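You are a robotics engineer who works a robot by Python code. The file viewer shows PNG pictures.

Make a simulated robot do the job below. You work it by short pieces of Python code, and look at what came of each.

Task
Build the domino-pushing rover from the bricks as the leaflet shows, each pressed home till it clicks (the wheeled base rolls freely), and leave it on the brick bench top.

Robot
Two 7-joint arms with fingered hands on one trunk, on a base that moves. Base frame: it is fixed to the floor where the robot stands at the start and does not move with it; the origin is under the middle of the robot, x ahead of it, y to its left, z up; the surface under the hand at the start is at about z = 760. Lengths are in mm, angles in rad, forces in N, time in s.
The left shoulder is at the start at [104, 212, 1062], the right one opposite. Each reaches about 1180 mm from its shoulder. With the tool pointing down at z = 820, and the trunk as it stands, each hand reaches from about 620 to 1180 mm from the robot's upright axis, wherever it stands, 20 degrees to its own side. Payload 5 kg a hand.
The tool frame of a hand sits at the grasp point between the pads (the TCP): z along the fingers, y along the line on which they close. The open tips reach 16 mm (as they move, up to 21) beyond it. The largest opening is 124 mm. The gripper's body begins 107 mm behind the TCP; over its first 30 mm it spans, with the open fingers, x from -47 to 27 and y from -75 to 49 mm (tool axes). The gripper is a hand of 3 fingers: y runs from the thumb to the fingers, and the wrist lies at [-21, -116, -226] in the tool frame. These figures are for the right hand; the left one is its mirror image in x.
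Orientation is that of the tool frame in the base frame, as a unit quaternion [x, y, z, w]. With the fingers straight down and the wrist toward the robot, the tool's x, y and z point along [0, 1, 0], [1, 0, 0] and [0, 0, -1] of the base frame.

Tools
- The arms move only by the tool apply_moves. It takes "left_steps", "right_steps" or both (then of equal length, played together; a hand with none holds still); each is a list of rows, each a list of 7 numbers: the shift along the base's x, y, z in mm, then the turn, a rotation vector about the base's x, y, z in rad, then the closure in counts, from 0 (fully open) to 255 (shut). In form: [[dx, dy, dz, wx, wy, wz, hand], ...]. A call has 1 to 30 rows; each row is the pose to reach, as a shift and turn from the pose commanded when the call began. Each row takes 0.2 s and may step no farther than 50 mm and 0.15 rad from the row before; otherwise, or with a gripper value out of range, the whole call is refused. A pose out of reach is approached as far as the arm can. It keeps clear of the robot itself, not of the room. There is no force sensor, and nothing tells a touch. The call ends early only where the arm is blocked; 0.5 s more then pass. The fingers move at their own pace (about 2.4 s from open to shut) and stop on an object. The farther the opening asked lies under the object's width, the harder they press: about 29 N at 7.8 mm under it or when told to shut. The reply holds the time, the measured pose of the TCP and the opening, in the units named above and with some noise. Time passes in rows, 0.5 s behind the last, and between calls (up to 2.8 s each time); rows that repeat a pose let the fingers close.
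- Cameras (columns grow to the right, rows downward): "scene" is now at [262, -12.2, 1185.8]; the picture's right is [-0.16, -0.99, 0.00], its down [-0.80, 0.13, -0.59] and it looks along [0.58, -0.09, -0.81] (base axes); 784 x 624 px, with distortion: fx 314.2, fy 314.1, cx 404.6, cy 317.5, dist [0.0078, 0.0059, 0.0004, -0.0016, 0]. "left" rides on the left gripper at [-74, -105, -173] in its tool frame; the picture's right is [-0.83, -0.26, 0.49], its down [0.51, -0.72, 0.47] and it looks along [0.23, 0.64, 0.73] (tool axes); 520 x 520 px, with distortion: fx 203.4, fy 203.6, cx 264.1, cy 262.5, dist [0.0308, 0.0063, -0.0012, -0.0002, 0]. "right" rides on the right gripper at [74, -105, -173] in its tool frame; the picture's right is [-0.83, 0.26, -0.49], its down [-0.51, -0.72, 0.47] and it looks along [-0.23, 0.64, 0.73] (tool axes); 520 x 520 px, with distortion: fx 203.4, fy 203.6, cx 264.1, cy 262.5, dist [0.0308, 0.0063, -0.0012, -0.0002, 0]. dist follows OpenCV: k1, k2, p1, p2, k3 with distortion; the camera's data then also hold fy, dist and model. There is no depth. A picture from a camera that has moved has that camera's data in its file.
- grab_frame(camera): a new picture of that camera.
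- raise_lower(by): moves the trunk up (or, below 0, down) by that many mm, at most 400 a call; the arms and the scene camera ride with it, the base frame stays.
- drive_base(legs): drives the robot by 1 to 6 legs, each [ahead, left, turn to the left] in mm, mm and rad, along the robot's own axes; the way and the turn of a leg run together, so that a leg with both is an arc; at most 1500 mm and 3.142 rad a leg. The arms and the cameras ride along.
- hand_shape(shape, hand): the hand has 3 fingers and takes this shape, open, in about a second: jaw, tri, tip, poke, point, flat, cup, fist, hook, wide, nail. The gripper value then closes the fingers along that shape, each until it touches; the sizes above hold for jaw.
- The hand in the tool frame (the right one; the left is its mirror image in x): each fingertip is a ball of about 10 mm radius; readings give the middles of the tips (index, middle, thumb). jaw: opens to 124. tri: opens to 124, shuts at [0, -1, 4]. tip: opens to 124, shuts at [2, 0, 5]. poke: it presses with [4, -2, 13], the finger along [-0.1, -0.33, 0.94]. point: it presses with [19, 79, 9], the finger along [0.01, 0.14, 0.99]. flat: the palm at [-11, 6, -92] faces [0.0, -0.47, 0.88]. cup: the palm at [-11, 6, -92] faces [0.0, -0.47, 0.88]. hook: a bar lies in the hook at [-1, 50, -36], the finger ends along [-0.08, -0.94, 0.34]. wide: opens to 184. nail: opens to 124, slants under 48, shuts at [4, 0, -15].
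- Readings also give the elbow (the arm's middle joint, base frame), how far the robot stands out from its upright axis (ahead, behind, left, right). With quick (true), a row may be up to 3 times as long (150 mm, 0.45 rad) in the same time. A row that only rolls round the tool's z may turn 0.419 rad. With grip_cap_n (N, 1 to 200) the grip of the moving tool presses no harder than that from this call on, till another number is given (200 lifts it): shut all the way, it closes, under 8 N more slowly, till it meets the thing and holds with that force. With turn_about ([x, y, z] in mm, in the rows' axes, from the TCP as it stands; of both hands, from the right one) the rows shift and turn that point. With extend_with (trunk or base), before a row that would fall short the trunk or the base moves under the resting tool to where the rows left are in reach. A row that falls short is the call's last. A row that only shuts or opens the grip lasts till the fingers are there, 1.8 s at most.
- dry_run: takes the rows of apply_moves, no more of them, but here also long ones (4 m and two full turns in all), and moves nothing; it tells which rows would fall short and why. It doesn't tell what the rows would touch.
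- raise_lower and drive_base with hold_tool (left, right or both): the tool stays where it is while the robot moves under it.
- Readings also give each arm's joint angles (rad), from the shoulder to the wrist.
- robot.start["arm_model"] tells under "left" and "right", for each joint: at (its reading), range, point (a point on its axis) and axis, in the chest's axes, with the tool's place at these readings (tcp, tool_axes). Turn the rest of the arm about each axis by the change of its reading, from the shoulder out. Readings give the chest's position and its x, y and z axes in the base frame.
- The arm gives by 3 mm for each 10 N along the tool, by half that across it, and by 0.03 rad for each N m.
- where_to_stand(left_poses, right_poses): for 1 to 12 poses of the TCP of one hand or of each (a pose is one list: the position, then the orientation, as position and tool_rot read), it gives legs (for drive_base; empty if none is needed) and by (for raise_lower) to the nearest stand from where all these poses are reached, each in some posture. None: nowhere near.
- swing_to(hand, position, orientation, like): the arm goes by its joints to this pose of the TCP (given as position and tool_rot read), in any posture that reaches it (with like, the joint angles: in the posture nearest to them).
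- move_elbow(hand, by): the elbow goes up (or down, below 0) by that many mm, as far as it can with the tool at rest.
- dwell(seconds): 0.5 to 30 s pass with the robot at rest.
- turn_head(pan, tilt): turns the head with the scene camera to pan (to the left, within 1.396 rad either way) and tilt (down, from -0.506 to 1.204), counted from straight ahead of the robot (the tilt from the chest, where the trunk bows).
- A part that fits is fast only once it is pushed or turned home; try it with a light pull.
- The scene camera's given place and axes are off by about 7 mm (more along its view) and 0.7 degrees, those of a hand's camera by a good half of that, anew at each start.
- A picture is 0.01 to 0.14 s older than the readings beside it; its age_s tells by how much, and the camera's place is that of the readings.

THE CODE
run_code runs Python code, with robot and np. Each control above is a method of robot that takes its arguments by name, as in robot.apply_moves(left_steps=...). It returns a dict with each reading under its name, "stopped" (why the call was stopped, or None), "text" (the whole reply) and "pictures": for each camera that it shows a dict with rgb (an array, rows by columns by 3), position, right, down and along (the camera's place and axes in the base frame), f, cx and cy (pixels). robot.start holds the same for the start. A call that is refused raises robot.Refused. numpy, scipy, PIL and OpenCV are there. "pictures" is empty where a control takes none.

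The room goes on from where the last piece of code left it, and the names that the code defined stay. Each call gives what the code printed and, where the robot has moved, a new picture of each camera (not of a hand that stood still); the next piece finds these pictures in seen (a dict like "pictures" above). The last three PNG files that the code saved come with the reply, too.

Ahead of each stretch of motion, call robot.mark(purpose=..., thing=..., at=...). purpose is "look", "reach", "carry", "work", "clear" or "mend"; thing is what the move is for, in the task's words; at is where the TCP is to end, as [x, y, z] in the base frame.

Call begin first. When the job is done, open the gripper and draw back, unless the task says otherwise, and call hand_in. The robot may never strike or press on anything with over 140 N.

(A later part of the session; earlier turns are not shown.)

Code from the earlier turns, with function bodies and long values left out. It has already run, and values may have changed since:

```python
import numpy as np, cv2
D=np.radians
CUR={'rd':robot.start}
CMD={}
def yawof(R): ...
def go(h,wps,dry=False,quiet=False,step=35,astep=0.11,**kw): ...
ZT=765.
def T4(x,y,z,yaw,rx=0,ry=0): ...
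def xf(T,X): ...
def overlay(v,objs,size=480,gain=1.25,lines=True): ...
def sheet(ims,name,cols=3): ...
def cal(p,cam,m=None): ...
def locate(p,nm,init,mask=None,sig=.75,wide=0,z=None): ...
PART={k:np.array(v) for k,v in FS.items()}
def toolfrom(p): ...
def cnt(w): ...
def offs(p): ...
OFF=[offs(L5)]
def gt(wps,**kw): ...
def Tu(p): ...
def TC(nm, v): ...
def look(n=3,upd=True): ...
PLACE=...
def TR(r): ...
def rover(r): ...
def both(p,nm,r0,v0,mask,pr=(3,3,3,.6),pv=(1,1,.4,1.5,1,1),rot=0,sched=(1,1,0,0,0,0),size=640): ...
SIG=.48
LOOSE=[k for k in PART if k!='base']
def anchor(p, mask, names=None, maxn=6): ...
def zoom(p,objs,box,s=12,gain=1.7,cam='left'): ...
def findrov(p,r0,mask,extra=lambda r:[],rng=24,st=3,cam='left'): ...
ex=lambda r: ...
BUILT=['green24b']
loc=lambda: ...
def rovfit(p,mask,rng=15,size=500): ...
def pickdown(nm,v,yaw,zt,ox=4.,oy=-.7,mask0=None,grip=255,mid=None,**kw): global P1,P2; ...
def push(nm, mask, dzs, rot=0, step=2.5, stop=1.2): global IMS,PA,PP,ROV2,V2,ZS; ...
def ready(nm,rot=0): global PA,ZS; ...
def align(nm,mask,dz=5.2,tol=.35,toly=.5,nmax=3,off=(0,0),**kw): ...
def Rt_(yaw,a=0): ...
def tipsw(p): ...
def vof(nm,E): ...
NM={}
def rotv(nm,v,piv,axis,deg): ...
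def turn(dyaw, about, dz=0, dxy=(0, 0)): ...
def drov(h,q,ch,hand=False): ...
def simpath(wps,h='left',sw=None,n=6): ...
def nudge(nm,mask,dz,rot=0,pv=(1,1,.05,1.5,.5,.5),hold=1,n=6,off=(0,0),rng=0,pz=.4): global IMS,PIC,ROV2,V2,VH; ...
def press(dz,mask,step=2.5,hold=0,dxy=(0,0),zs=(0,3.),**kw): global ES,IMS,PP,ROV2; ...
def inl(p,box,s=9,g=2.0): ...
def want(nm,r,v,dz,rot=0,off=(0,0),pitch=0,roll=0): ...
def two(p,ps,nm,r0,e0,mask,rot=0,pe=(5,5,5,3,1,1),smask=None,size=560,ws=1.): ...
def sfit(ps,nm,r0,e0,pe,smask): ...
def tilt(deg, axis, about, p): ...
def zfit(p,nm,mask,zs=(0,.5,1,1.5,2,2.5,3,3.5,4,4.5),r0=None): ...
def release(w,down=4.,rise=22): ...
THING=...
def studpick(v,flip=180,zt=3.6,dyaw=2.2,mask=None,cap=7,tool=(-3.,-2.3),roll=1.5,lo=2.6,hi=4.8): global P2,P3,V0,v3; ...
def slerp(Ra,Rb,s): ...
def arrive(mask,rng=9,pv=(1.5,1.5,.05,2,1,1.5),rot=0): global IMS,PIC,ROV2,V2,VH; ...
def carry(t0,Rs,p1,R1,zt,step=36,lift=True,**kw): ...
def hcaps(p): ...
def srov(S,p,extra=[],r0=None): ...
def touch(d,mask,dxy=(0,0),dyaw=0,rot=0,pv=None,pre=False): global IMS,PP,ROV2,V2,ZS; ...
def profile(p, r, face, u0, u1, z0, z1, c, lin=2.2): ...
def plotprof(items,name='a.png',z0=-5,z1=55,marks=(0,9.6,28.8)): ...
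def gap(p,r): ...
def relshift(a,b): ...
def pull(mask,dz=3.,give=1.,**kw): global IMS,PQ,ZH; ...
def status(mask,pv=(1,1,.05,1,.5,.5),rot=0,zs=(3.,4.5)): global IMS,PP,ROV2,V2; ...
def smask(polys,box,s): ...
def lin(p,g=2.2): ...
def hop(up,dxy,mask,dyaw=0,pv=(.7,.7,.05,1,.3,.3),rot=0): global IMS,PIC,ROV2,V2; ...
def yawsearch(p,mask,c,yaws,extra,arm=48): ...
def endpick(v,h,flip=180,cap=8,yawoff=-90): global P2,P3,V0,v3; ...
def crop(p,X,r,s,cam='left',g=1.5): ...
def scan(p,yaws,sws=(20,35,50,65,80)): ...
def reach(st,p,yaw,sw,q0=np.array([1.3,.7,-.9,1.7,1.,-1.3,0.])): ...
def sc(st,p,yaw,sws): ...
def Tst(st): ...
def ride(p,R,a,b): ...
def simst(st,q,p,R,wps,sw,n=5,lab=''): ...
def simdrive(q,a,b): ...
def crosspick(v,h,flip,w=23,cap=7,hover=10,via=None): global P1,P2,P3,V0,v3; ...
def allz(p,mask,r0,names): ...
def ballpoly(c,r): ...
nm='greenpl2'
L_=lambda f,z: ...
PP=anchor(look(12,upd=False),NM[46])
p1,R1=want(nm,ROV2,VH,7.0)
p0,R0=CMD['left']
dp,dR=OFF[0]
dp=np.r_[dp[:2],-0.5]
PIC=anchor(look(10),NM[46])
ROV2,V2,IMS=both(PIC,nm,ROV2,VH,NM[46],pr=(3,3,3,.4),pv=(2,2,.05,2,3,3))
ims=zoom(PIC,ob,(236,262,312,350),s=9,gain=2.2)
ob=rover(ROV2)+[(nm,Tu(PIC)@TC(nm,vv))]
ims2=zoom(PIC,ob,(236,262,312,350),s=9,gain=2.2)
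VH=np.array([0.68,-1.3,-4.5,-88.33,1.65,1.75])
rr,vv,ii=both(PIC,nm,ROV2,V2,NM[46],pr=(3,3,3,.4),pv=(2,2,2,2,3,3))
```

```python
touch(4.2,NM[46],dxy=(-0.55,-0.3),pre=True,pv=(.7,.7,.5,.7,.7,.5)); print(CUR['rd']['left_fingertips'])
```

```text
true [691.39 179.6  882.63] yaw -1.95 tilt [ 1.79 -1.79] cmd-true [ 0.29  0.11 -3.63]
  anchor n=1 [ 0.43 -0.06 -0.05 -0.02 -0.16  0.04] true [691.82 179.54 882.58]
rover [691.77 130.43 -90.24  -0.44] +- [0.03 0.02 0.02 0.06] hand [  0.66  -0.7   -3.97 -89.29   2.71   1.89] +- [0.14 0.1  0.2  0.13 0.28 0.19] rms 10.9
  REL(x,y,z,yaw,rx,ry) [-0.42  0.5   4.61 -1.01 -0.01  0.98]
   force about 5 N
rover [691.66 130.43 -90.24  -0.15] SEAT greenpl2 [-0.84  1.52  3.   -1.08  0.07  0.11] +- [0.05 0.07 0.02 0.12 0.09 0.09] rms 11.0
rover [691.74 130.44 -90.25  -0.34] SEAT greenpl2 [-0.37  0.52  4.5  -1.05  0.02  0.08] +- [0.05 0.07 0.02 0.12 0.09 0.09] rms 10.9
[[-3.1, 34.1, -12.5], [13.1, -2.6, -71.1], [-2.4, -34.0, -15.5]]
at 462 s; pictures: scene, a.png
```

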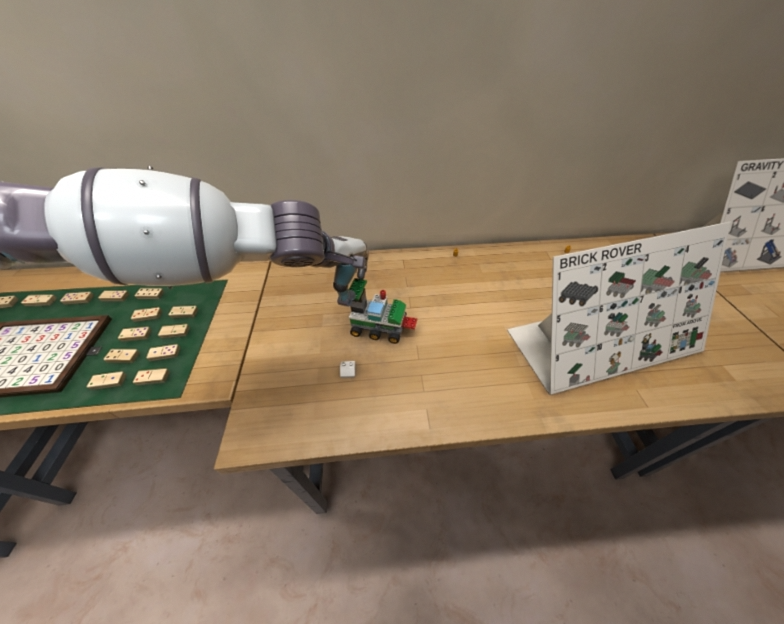

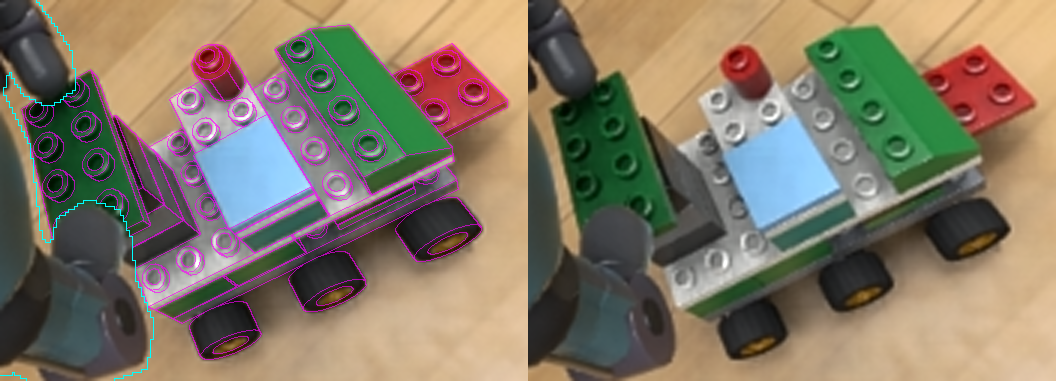

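```python
PIC=PP
ab=xf(TR(ROV2),PLACE[nm])
robot.mark(purpose='work',thing=THING[nm],at=[691.,179.5,879.])
W=[turn(.5,ab,.4,(0.1,-0.3)),turn(1.0,ab,.6,(0.2,-0.6)),turn(1.1,ab,.6,(0.3,-0.9))]
r=go('left',[(p,R,None) for p,R in W]+[(None,None,None)],quiet=True)
VH=V2.copy(); status(NM[46],pv=(.7,.7,.5,.7,.7,.5)); print(CUR['rd']['left_fingertips'])
```

```text
true [691.12 179.47 882.56] yaw -1.20 tilt [ 2.06 -1.87] cmd-true [-0.37 -0.05 -2.96]
  anchor n=1 [ 0.35 -0.31 -0.09 -0.09 -0.15  0.15] true [691.48 179.16 882.47]
rover [691.68 130.1  -90.2   -0.3 ] +- [0.03 0.02 0.02 0.06] hand [  0.83  -0.55  -3.9  -89.57   2.89   2.01] +- [0.14 0.09 0.19 0.13 0.27 0.22] rms 10.7
  REL(x,y,z,yaw,rx,ry) [-0.53  0.47  4.42 -0.58  0.12  1.06]
   force about 4 N, w 47.0
rover [691.66 130.08 -90.2   -0.22] SEAT greenpl2 [-0.99  1.41  3.01 -0.61  0.09  0.11] +- [0.05 0.08 0.02 0.13 0.09 0.1 ] rms 10.8
rover [691.69 130.09 -90.2   -0.29] SEAT greenpl2 [-0.45  0.38  4.5  -0.58  0.03  0.08] +- [0.05 0.07 0.02 0.12 0.09 0.1 ] rms 10.8
[[-3.1, 34.1, -12.5], [13.1, -2.6, -71.1], [-2.4, -34.0, -15.5]]
at 463 s; pictures: scene, a.png
```

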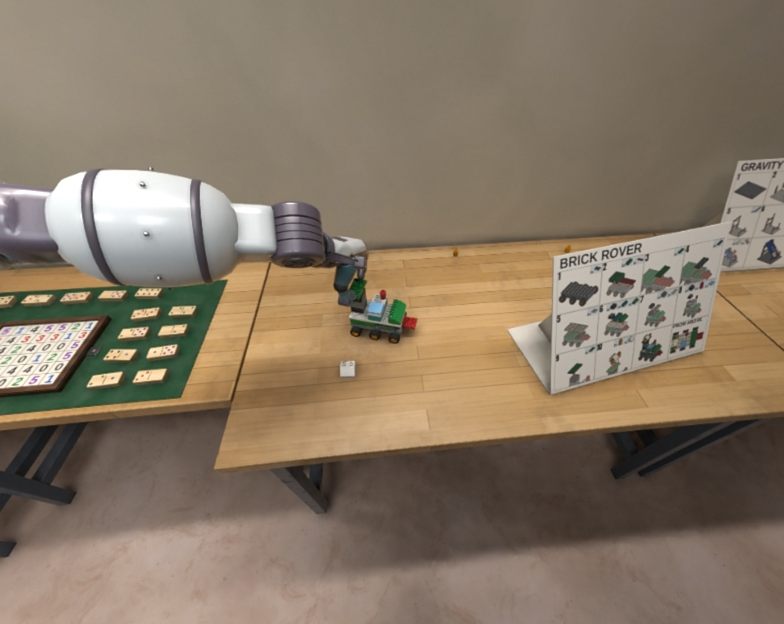

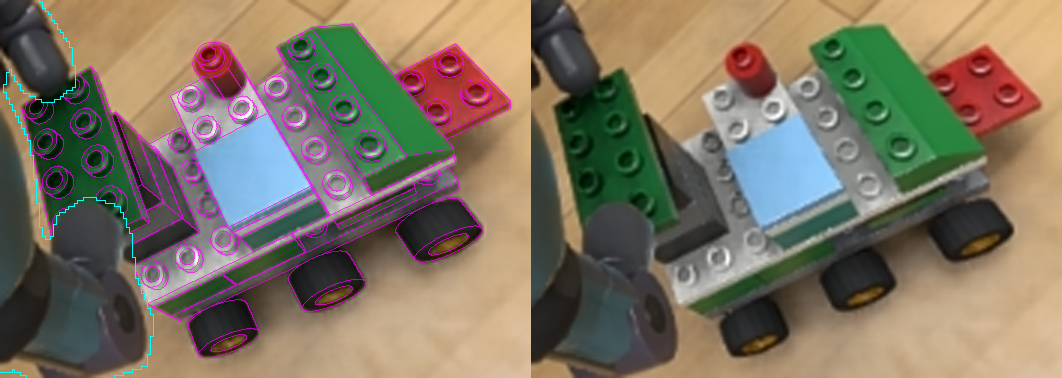

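```python
VH=V2.copy()
hop(3.9,(0.5,-0.1),NM[46],dyaw=0.3,pv=(.7,.7,.5,.7,.7,.5)); print(CUR['rd']['left_fingertips'])
```

```text
true [690.13 178.51 882.61] yaw -0.60 tilt [ 2.   -1.79] cmd-true [0.52 0.4  0.89]
  anchor n=1 [ 0.67  0.46  0.02  0.14 -0.19 -0.16] true [690.79 178.97 882.62]
  roll search [(0.194, 0.0), (0.195, -1.5), (0.28, -3.0), (0.293, 1.5)]
rover [691.58 130.8  -90.04  -0.51] +- [0.03 0.02 0.02 0.06] hand [  0.47  -0.61  -4.32 -89.43   2.64   1.64] +- [0.13 0.08 0.18 0.14 0.28 0.21] rms 10.3
  REL(x,y,z,yaw,rx,ry) [ 0.44 -0.29  4.36 -0.01  0.4   0.87]
[[-3.1, 32.8, -12.8], [13.1, -2.6, -71.1], [-1.9, -34.7, -15.3]]
at 464 s; pictures: scene, a.png
```

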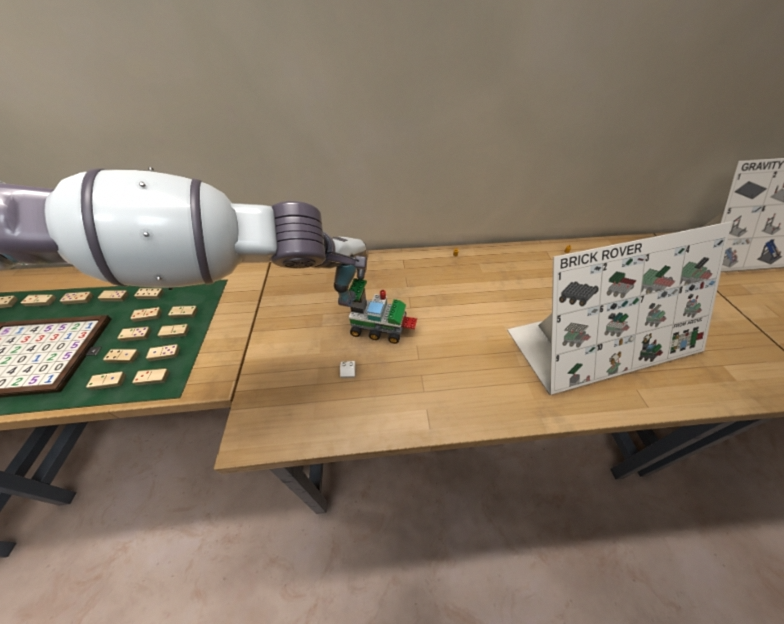

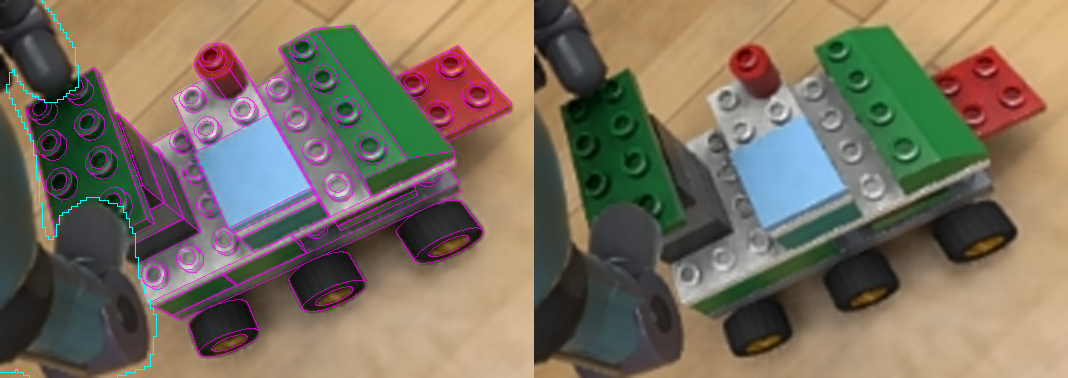

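```python
VH=V2.copy()
touch(4.6,NM[46],dxy=(-0.25,0.0),pre=True,pv=(.7,.7,.5,.7,.7,.5)); print(CUR['rd']['left_fingertips'])
```

```text
true [690.74 177.79 882.24] yaw -0.64 tilt [ 2.11 -1.85] cmd-true [-0.1   1.37 -3.34]
  anchor n=1 [ 0.19  0.44  0.06  0.13 -0.03 -0.17] true [690.93 178.24 882.3 ]
rover [691.7  130.07 -90.08   0.05] +- [0.03 0.02 0.02 0.07] hand [  0.85  -0.38  -4.59 -89.57   3.18   1.52] +- [0.14 0.1  0.2  0.13 0.28 0.2 ] rms 10.7
  REL(x,y,z,yaw,rx,ry) [ 0.18  0.1   3.22 -0.14  0.63  1.36]
   force about 5 N
rover [691.68 130.05 -90.07   0.1 ] SEAT greenpl2 [0.2  0.16 3.   0.01 0.1  0.09] +- [0.05 0.08 0.02 0.12 0.09 0.1 ] rms 10.8
rover [691.7  130.05 -90.07   0.05] SEAT greenpl2 [ 0.77 -0.88  4.5   0.01  0.03  0.05] +- [0.05 0.08 0.02 0.12 0.09 0.1 ] rms 10.7
[[-3.1, 32.8, -12.8], [13.1, -2.6, -71.1], [-1.9, -34.7, -15.3]]
at 465 s; pictures: scene, a.png
```

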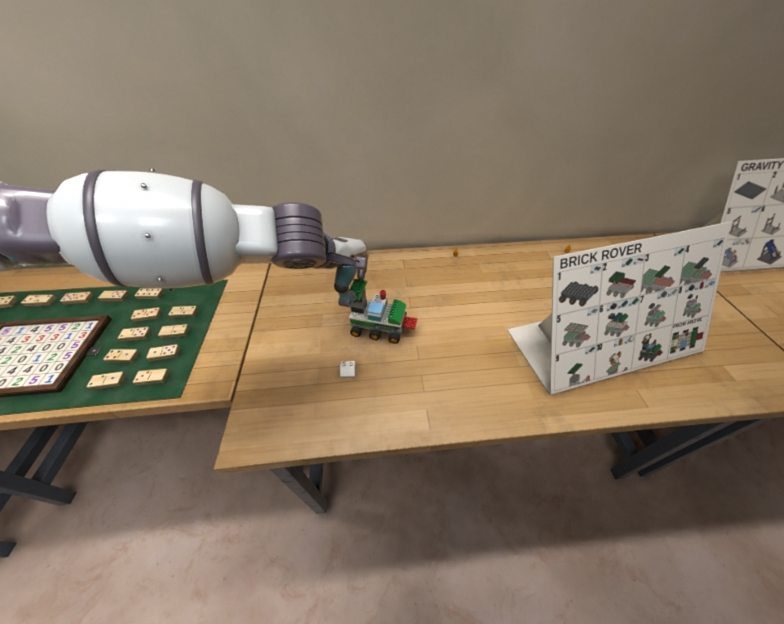

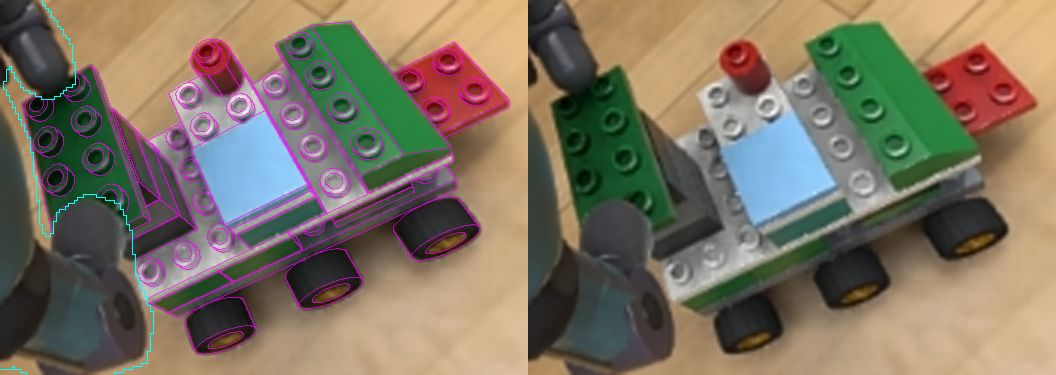

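```python
robot.mark(purpose='work',thing=THING[nm],at=[691.,178.,878.5])
press(10.5,NM[46],2.3,hold=1,grip_cap_n=12); zfit(PP,nm,NM[46]); sheet(IMS,'a.png',2)
```

```text
true [690.22 177.1  877.21] yaw -0.80 tilt [ 2.26 -2.05] cmd-true [ 0.42  2.06 -8.81]
  anchor n=1 [ 0.74  0.67  0.05  0.18 -0.18 -0.24] true [690.96 177.78 877.26]
  roll search [(0.2, 1.5), (0.272, 3.0), (0.28, 0.0), (0.369, -1.5)]
rover [691.41 128.66 -90.08  -0.42] SEAT greenpl2 [-0.06 -0.03 -0.17  0.03  0.36 -0.12] +- [0.04 0.05 0.1  0.12 0.17 0.21] rms 10.5
rover [691.41 128.66 -90.08  -0.42] SEAT greenpl2 [-0.06 -0.04 -0.13  0.05  0.34 -0.1 ] +- [0.04 0.05 0.1  0.12 0.17 0.21] rms 10.5
   hand z 877.26, force about 23 N, w 46.9 tips [[-2.5, 33.8, -14.5], [13.1, -2.6, -71.1], [-2.3, -34.0, -15.7]]
   zfit [0.17 0.2  0.27 0.33 0.39 0.43 0.47 0.49 0.52 0.55] -> -0.33
at 466 s; pictures: scene, left, a.png
```

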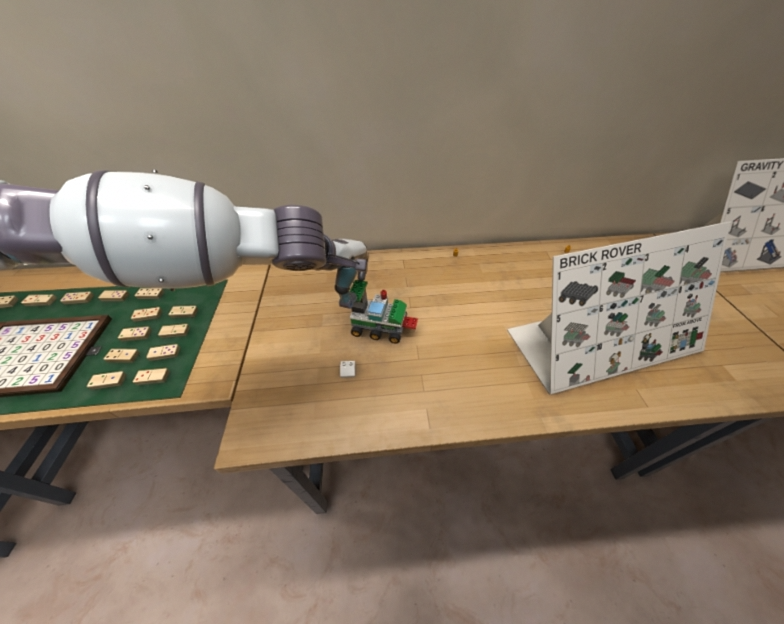

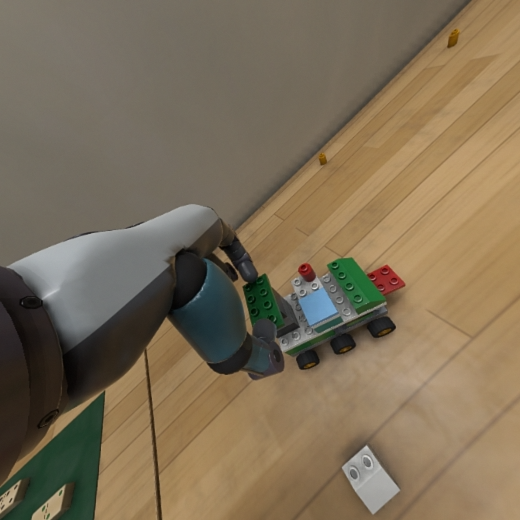

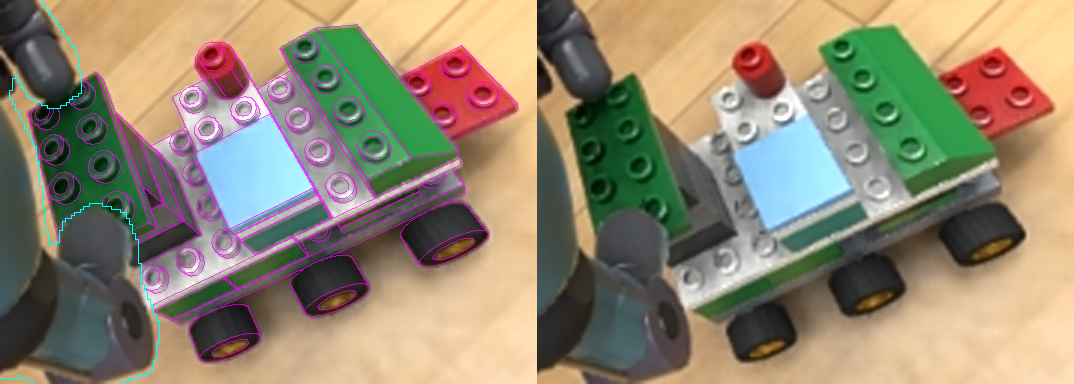

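```python
BUILT.append(nm)
robot.mark(purpose='work',thing=THING[nm],at=[691.,178.,883.])
x=pull(NM[46],dz=4.5,give=2,grip_cap_n=10); sheet(IMS,'a.png',1); print(CUR['rd']['left_fingertips'],CUR['rd']['left_width'])
```

```text
true [689.92 178.09 881.  ] yaw -0.68 tilt [ 1.86 -1.7 ] cmd-true [0.73 1.07 1.86]
  anchor n=1 [ 1.24  0.84  0.04  0.23 -0.28 -0.27] true [691.16 178.93 881.04]
  roll search [(0.28, -4.5), (0.284, -3.0), (0.336, -6.0), (0.35, -1.5)]
rover x,y,yaw,dz,roll,pitch [692.24 134.03 -89.85   0.58   0.32   2.37] rms 10.6
   hand rose 1.8 over its seat height; part rose 2.6
[[-3.0, 33.0, -14.6], [13.1, -2.6, -71.1], [-1.7, -35.1, -14.9]] 49.3
at 468 s; pictures: scene, left, a.png
```

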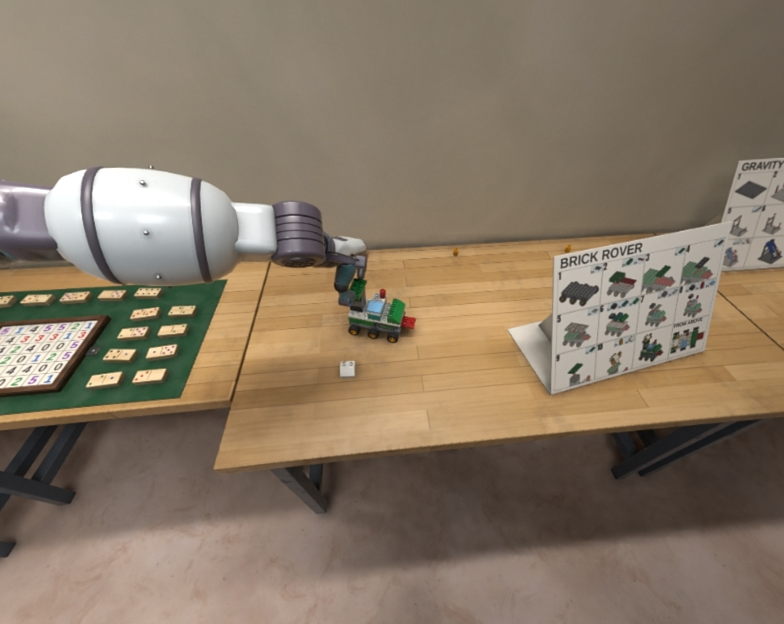

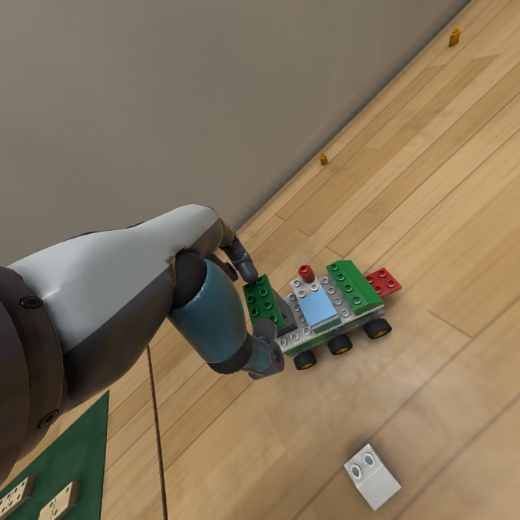

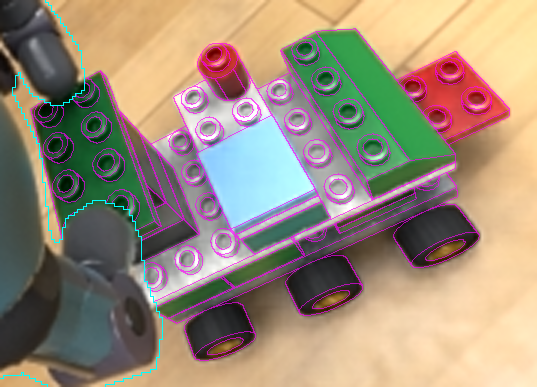

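```python
v=np.array(PART['wslope'],float)
def aimw(v,px=-1.0):
    R=Rt_(v[2]-270+1.5,1.5); c=v[:2]+px*np.array([np.cos(D(v[2])),np.sin(D(v[2]))]); return R,c-(R@np.array([-3.2,-1.2,-4]))[:2]
Rw,xyw=aimw(v); print(yawof(Rw),xyw)
p0,R0=CMD['left']
W=[(p0+[0,0,-4.5],None,None,7),(p0+[0,0,-2.5],None,cnt(54)),(p0+[0,0,14],None,None,12),(np.r_[p0[:2]*.72+xyw*.28,905],slerp(R0,Rw,.25),None,26),(np.r_[p0[:2]*.3+xyw*.7,875],slerp(R0,Rw,.7),cnt(34),36),(np.r_[xyw,ZT+55],Rw,None,30),(np.r_[xyw,ZT+28],Rw,None,16),(np.r_[xyw,ZT+12],Rw,None,16)]
simpath(W)
r=go('left',W,dry=True); print(r['text'][:1500] if isinstance(r,dict) else r)
```

```text
-73.9786782034025 [549.97 164.71]
  sim [690.65 179.16 878.36] True [ 1.96  1.02 -1.85  2.    0.73 -0.97  1.3 ] sw 100 leaf/wall/bench/rover [338. 219. 283. 176.]
  sim [690.65 179.16 880.36] True [ 1.96  1.03 -1.85  2.01  0.73 -0.97  1.3 ] sw 100 leaf/wall/bench/rover [338. 219. 283. 176.]
  sim [690.65 179.16 896.86] True [ 1.99  1.03 -1.84  2.02  0.76 -0.99  1.28] sw 99 leaf/wall/bench/rover [339. 219. 287. 181.]
  sim [651.26 175.12 905.  ] True [ 2.04  1.12 -1.89  2.08  0.9  -0.79  0.92] sw 100 leaf/wall/bench/rover [349. 226. 302. 197.]
  sim [592.17 169.05 875.  ] True [ 1.93  1.19 -1.83  2.05  1.41 -0.61 -0.04] sw 100 leaf/wall/bench/rover [346. 278. 280. 203.]
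  sim [549.97 164.71 813.88] True [ 1.76  1.17 -1.75  1.99  1.73 -0.65 -0.7 ] sw 100 leaf/wall/bench/rover [347. 352. 219. 159.]
  sim [549.97 164.71 786.88] True [ 1.73  1.15 -1.77  1.96  1.73 -0.61 -0.72] sw 101 leaf/wall/bench/rover [354. 354. 192. 141.]
  sim [549.97 164.71 770.88] True [ 1.64  1.14 -1.69  1.94  1.7  -0.62 -0.73] sw 100 leaf/wall/bench/rover [357. 354. 176. 131.]
20 every row is in reach
left fingertips at the last pose, as now bent (base frame): [[555.0, 132.0, 786.0], [561.0, 172.0, 842.0], [537.0, 196.0, 785.0]]
every row is in reach
left fingertips at the last pose, as now bent (base frame): [[555.0, 132.0, 786.0], [561.0, 172.0, 842.0], [537.0, 196.0, 785.0]]
at 468 s; pictures: scene
```

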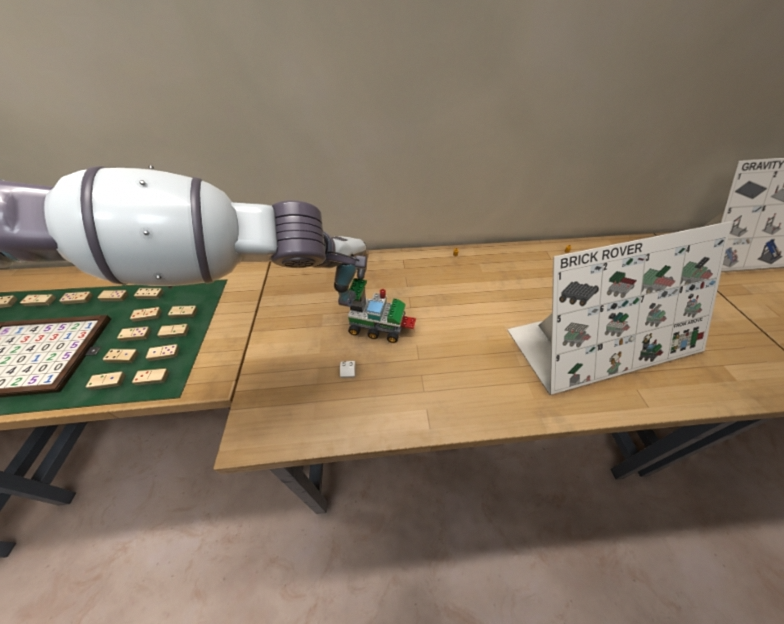

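```python
robot.mark(purpose='clear',thing=THING[nm],at=[691.,179.,897.])
r=go('left',W[:3],quiet=True)
PR=anchor(look(4),NM[50]); ROV2,ims=rovfit(PR,NM[50],rng=9); zfit(PR,nm,NM[50])
nm='wslope'
robot.mark(purpose='reach',thing=THING[nm],at=[float(xyw[0]),float(xyw[1]),ZT+12])
r=go('left',W[3:7],quiet=True)
P1=anchor(look(5),NM[30]); OFF[0]=offs(P1)
v1,sd,vw,ob=locate(cal(P1,'left'),nm,v,mask=NM[30],sig=SIG); print(v1,sd,CUR['rd']['left_width'],CUR['rd']['left_fingertips'])
print(xf(np.linalg.inv(T4(v1[0],v1[1],ZT,D(v1[2]))),tipsw(P1)))
sheet(ims+[overlay(vw,ob,500,1.2)],'a.png',2)
```

```text
true [690.76 178.74 897.16] yaw -0.67 tilt [ 2.04 -1.8 ] cmd-true [-0.11  0.42 -0.3 ]
  anchor n=1 [ 0.28  0.76  0.09  0.24 -0.06 -0.28] true [691.03 179.5  897.25]
  roll search [(0.266, 0.0), (0.327, -3.0), (0.439, 3.0), (0.465, -6.0)]
rover [692.39 129.78 -89.6    0.06] rms 10.9
   zfit [0.2  0.22 0.27 0.33 0.38 0.42 0.46 0.49 0.53 0.55] -> -0.10
  true [550.1  164.05 787.31] yaw -73.93 tilt [ 0.34 -1.42] cmd-true [-0.13  0.67 -0.44]
  anchor n=0 [0. 0. 0. 0. 0. 0.] true [550.1  164.05 787.31]
[545.75 164.53 195.35] [0.06 0.04 0.16] 34.2 [[-3.9, 27.1, -14.7], [12.8, -4.6, -57.7], [-2.6, -28.4, -16.6]]
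[[ -0.52  28.38  43.83]
 [ -1.12 -27.16  44.31]]
at 473 s; pictures: scene, left, a.png
```

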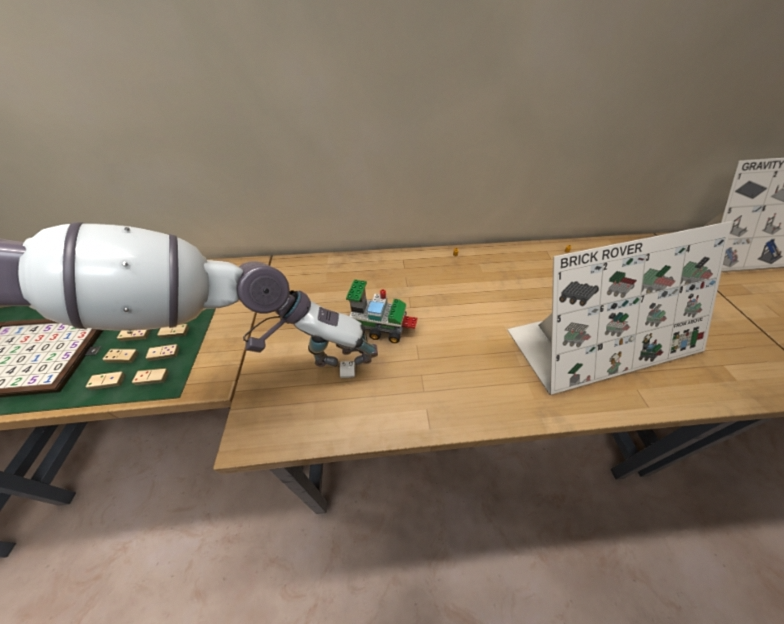

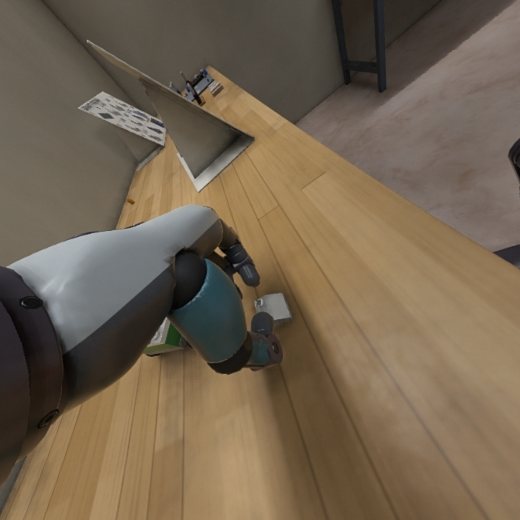

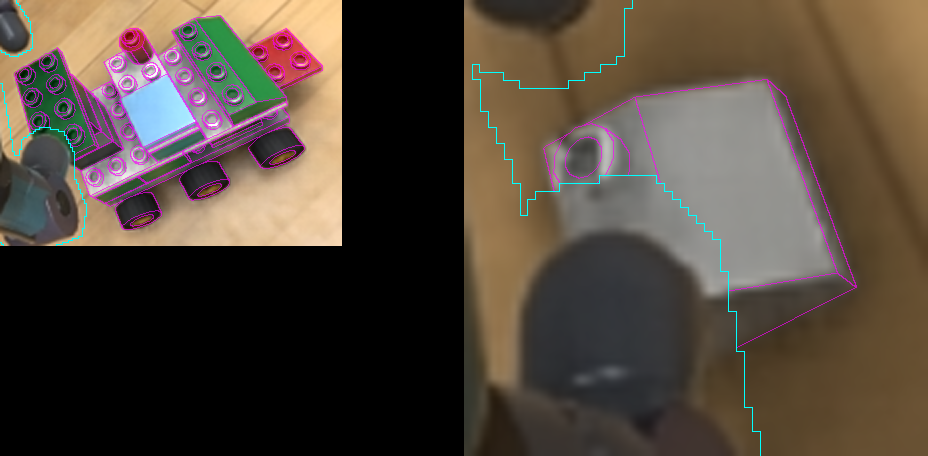

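```python
Rw,xyw=aimw(v1,-1.4); uy=np.array([-np.sin(D(v1[2])),np.cos(D(v1[2]))])
gt([(np.r_[xyw,ZT+12.0],Rw,None,6)],quiet=True); P2=anchor(look(4),NM[30]); OFF[0]=offs(P2)
v2,sd,vw,ob=locate(cal(P2,'left'),nm,v1,mask=NM[30],sig=SIG); T_=xf(np.linalg.inv(T4(v2[0],v2[1],ZT,D(v2[2]))),tipsw(P2)); print(v2,sd,T_)
ims=[overlay(vw,ob,450,1.3)]
if 26.6<T_[:,2].mean()<28.6 and abs(T_[:,0].mean()+1.2)<1.3 and abs(T_[:,1].mean())<2:
    go('left',[(None,None,255),(None,None,None),(None,None,None)],grip_cap_n=8); P3=anchor(look(6),NM[24]); OFF[0]=offs(P3)
    v3,sd,vw,ob=locate(cal(P3,'left'),nm,v2,mask=NM[24],sig=SIG); Tp=T4(v3[0],v3[1],ZT,D(v3[2])); print(v3,sd,xf(np.linalg.inv(Tp),tipsw(P3)))
    V0=vof(nm,np.linalg.inv(Tu(P3))@Tp); print('V0',V0); ims.append(overlay(vw,ob,450,1.3))
sheet(ims,'a.png',2)
```

```text
true [549.68 165.54 769.69] yaw -73.41 tilt [ 0.33 -1.44] cmd-true [ 0.73 -0.29  0.74]
  anchor n=0 [0. 0. 0. 0. 0. 0.] true [549.68 165.54 769.69]
[545.14 165.15 195.25] [0.05 0.04 0.14] [[ -1.24  27.62  26.22]
 [ -1.24 -27.93  26.69]]
at 474 s; pictures: scene, left, a.png
```

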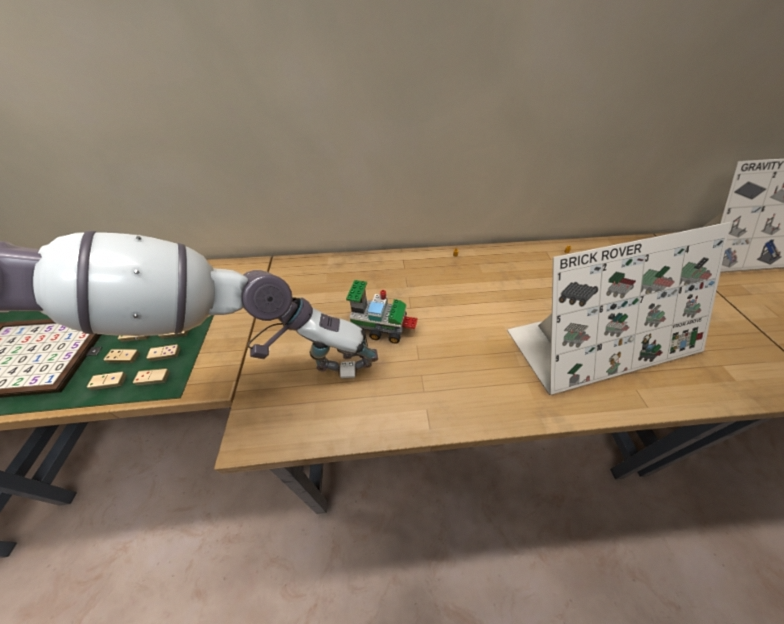

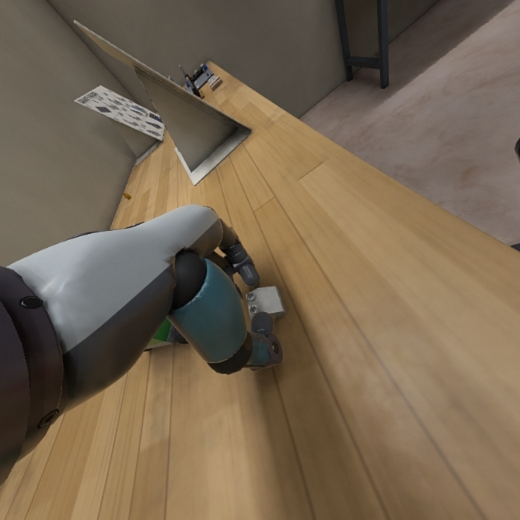

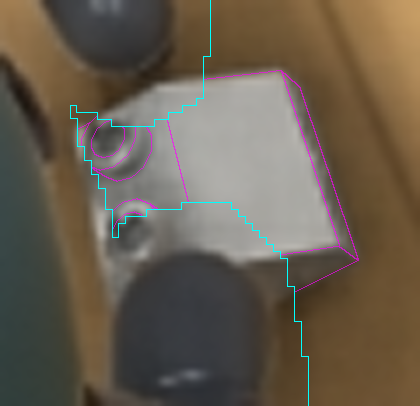

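```python
p0,R0=CMD['left']
go('left',[(p0+[0,0,.4],None,255),(None,None,None),(None,None,None)],grip_cap_n=8); P3=anchor(look(6),NM[24]); OFF[0]=offs(P3)
v3,sd,vw,ob=locate(cal(P3,'left'),nm,v2,mask=NM[24],sig=SIG); Tp=T4(v3[0],v3[1],ZT,D(v3[2])); print(v3,sd,xf(np.linalg.inv(Tp),tipsw(P3)))
V0=vof(nm,np.linalg.inv(Tu(P3))@Tp); print('V0',V0); sheet([overlay(vw,ob,550,1.3),overlay(vw,ob,550,1.3,lines=False)],'a.png',2)
print(CUR['rd']['left_fingertips'])
```

```text
left t 475.4 pos [550.  164.2 771. ] err [-0.41 -1.05  0.16] yaw -73.4 rerr(deg) [-0.    0.18 -0.23] w 24.8 q [ 1.9   1.11 -2.03  1.94  1.81 -0.49 -0.76] elb [272.4, 567.8, 1213.2] tips [[-4.1, 22.2, -14.1], [14.1, -3.2, -67.8], [-3.2, -23.9, -17.0]]
  true [549.82 164.92 771.13] yaw -73.44 tilt [ 0.35 -1.44] cmd-true [ 0.59  0.33 -0.29]
  anchor n=0 [0. 0. 0. 0. 0. 0.] true [549.82 164.92 771.13]
[545.23 165.15 193.61] [0.05 0.05 0.2 ] [[ -1.46  23.31  26.93]
 [  0.01 -22.83  28.64]]
V0 [ -1.6   -4.33 -12.22 -92.95   0.08   1.48]
[[-4.1, 22.2, -14.1], [14.1, -3.2, -67.8], [-3.2, -23.9, -17.0]]
at 475 s; pictures: scene, left, a.png
```

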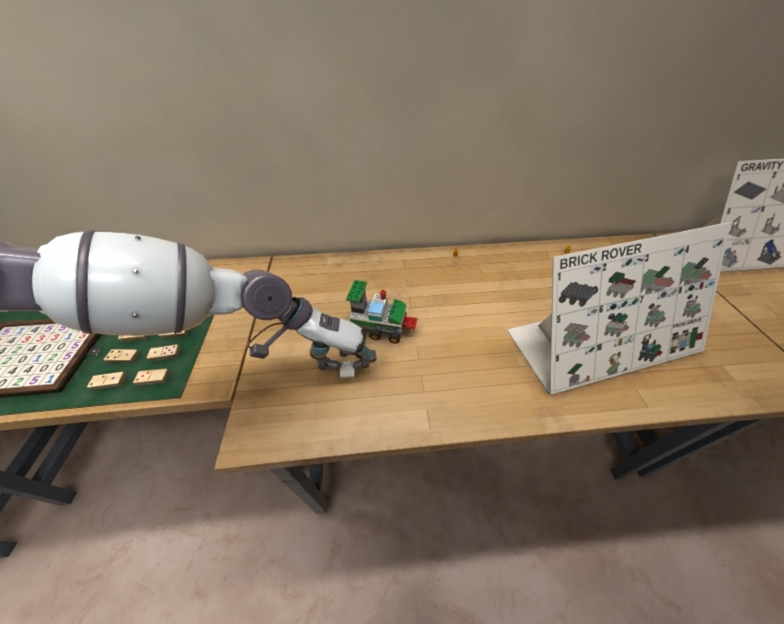

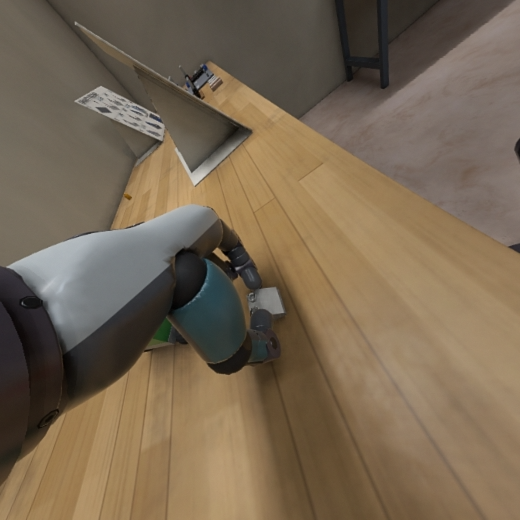

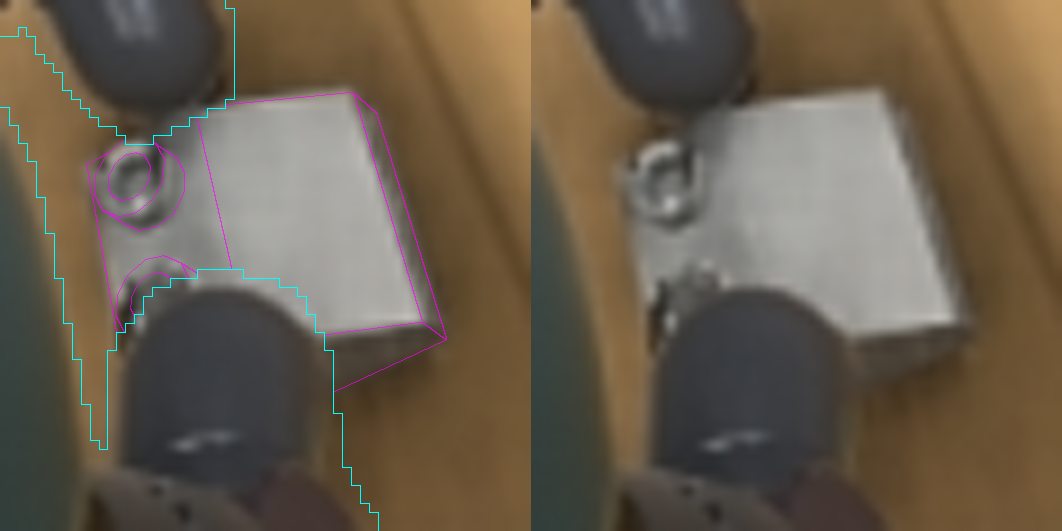

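```python
LOOSE.remove(nm); VH=V0.copy(); VH[2]=-12.4
p1,R1=want(nm,ROV2,VH,9.5); print(p1,yawof(R1))
t0,Rs=toolfrom(P3)
r=carry(t0,Rs,p1,R1,918,dry=True); print(r['text'][:200])
simpath([(np.r_[t0[:2],860],None),(p1+[0,0,10],R1),(p1-[0,0,15],R1)])
print(robot.start['arm_model']['left'].keys() if isinstance(robot.start['arm_model']['left'],dict) else '')
```

```text
[693.33 182.19 902.89] 3.3416041599387327
19 every row is in reach
left fingertips at the last pose, as now bent (base frame): [[715.0, 178.0, 917.0], [686.0, 195.0, 970.0], [669.0, 177.0, 918.0]]
every row is in reach
left fingertips at the last pose, as now bent (base frame): [[715.0, 178.0, 917.0], [686.0, 195.0, 970.0], [669.0, 177.0, 918.0]]
  sim [549.82 164.92 860.  ] True [ 2.17  1.14 -2.16  2.03  1.88 -0.55 -0.7 ] sw 108 leaf/wall/bench/rover [348. 355. 191. 141.]
  sim [693.33 182.19 912.89] True [ 2.19  0.97 -2.07  2.02  0.79 -0.99  1.42] sw 107 leaf/wall/bench/rover [331. 214. 274. 201.]
  sim [693.33 182.19 887.89] True [ 2.15  0.96 -2.07  2.    0.75 -0.97  1.45] sw 107 leaf/wall/bench/rover [328. 214. 293. 184.]
dict_keys(['at', 'range', 'point', 'axis', 'slides', 'tcp', 'tool_axes'])
at 475 s; pictures: scene
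```

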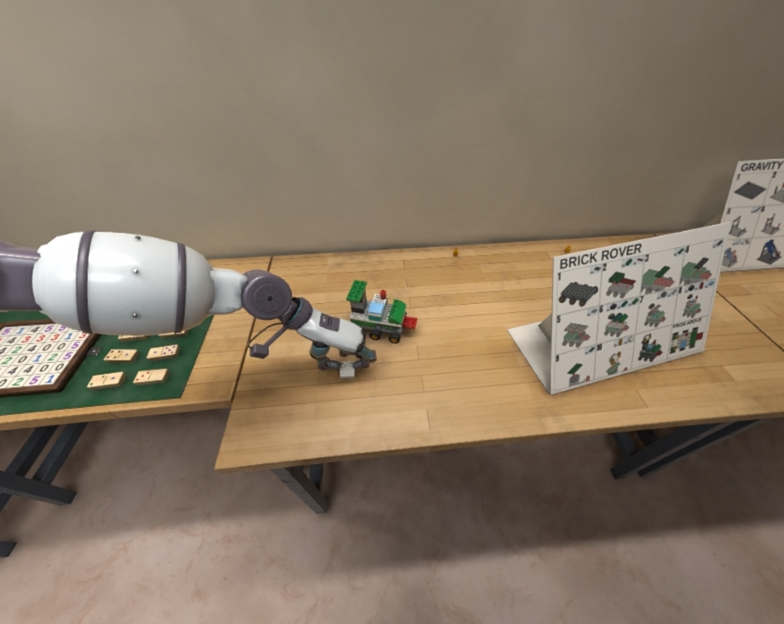

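```python
print(robot.start['arm_model']['left']['range'])
robot.mark(purpose='carry',thing=THING[nm],at=[float(p1[0]),float(p1[1]),float(p1[2]-9.5)])
r=carry(t0,Rs,p1,R1,918); print(r['stopped'])
arrive(NM[24],pv=(1.5,1.5,.3,2,2,2))
rr,vv,ii=both(PIC,nm,ROV2,V2,NM[24],pr=(3,3,3,.4),pv=(2,2,2,2,3,3))
```

```text
[[-1.15192, 2.96706], [-0.40143, 2.56563], [-2.56563, 2.56563], [0.03491, 2.51327], [-2.86234, 2.86234], [-2.00713, 2.00713], [-3.00197, 3.00197]]
left t 479.7 pos [694.3 182.4 902.9] err [ 0.38 -0.12  0.31] yaw 3.5 rerr(deg) [ 0.06 -0.15 -0.1 ] w 24.7 q [ 2.03  1.   -1.88  2.02  0.75 -1.05  1.36] elb [317.2, 539.4, 1249.6] tips [[-4.1, 22.2, -14.1], [13.0, -2.9, -71.5], [-3.2, -23.9, -17.0]]
None
  true [693.67 182.12 902.67] yaw 3.41 tilt [1.82 0.03] cmd-true [ 0.24  0.4  -0.07]
  anchor n=0 [0. 0. 0. 0. 0. 0.] true [693.67 182.12 902.67]
  roll search [(0.194, 0.0), (0.351, -3.0), (0.381, 3.0), (0.457, -6.0)]
rover [691.82 129.74 -89.58  -0.18] +- [0.03 0.02 0.02 0.07] hand [ -1.53  -4.31 -12.44 -93.49  -0.81   0.01] +- [0.13 0.08 0.21 0.22 0.41 0.36] rms 10.9
  REL(x,y,z,yaw,rx,ry) [ 0.14  1.33  9.48 -0.51  1.86 -0.79]
rover [691.84 129.74 -89.58  -0.2 ] +- [0.03 0.02 0.02 0.07] hand [ -1.5   -4.29 -12.5  -93.49  -0.8    0.  ] +- [0.16 0.11 0.28 0.22 0.41 0.38] rms 10.9
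  REL(x,y,z,yaw,rx,ry) [ 0.13  1.35  9.45 -0.51  1.87 -0.78]
at 480 s; pictures: scene, left, a.png
```

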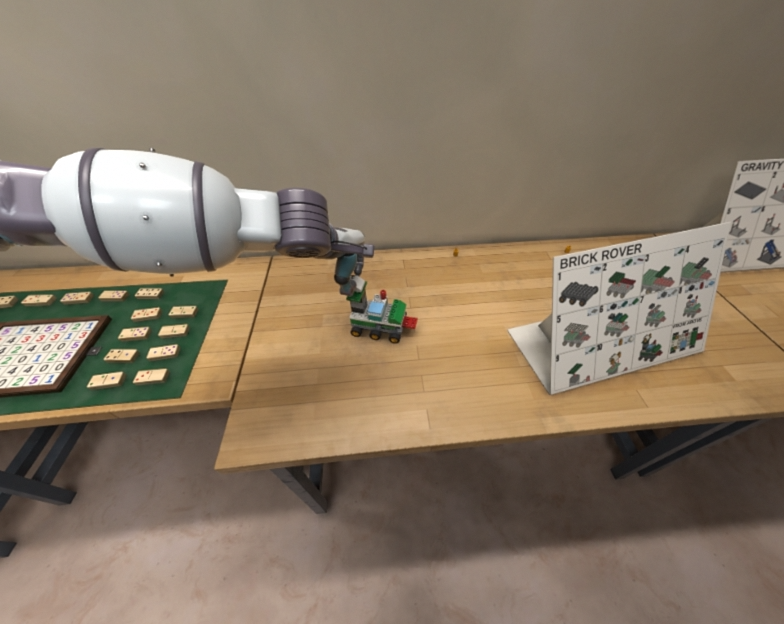

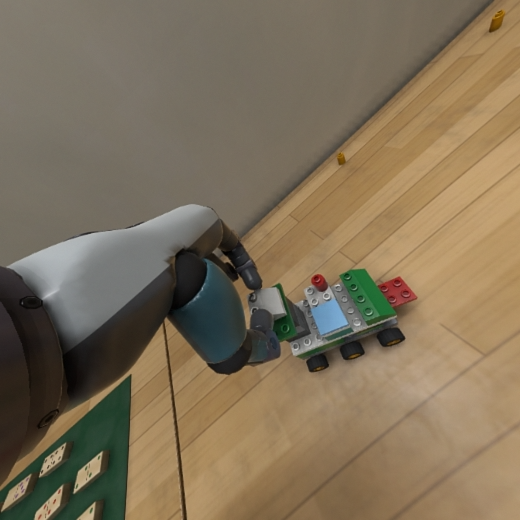

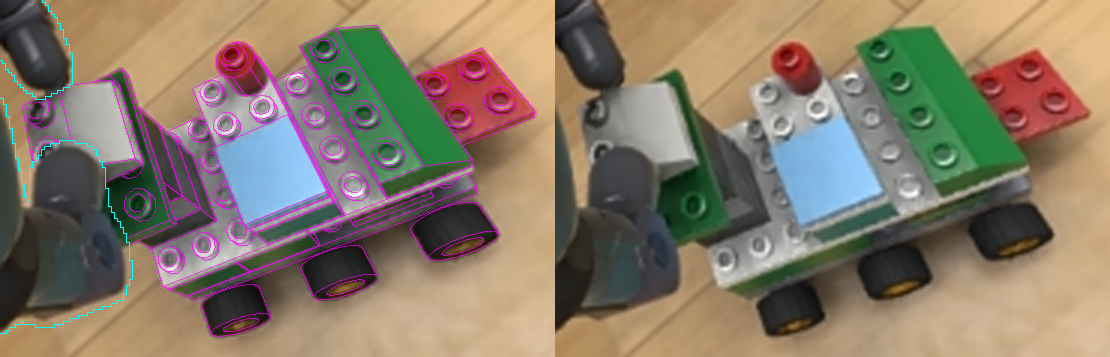

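```python
VH=V2.copy(); VH[4:]=[-.6,.3]
e=nudge(nm,NM[24],5.9,pv=(.7,.7,.2,.7,.6,.6),n=8); sheet(IMS,'a.png',2)
```

```text
true [691.67 181.73 898.1 ] yaw 3.82 tilt [0.09 0.67] cmd-true [1.27 0.78 0.93]
  anchor n=0 [0. 0. 0. 0. 0. 0.] true [691.67 181.73 898.1 ]
rover [690.45 129.78 -89.59  -0.54] +- [0.03 0.02 0.02 0.07] hand [ -1.45  -4.23 -12.47 -93.35  -0.67  -0.44] +- [0.11 0.07 0.15 0.21 0.36 0.32] rms 10.9
  REL(x,y,z,yaw,rx,ry) [0.33 0.5  5.23 0.06 0.57 0.03]
at 480 s; pictures: scene, left, a.png
```

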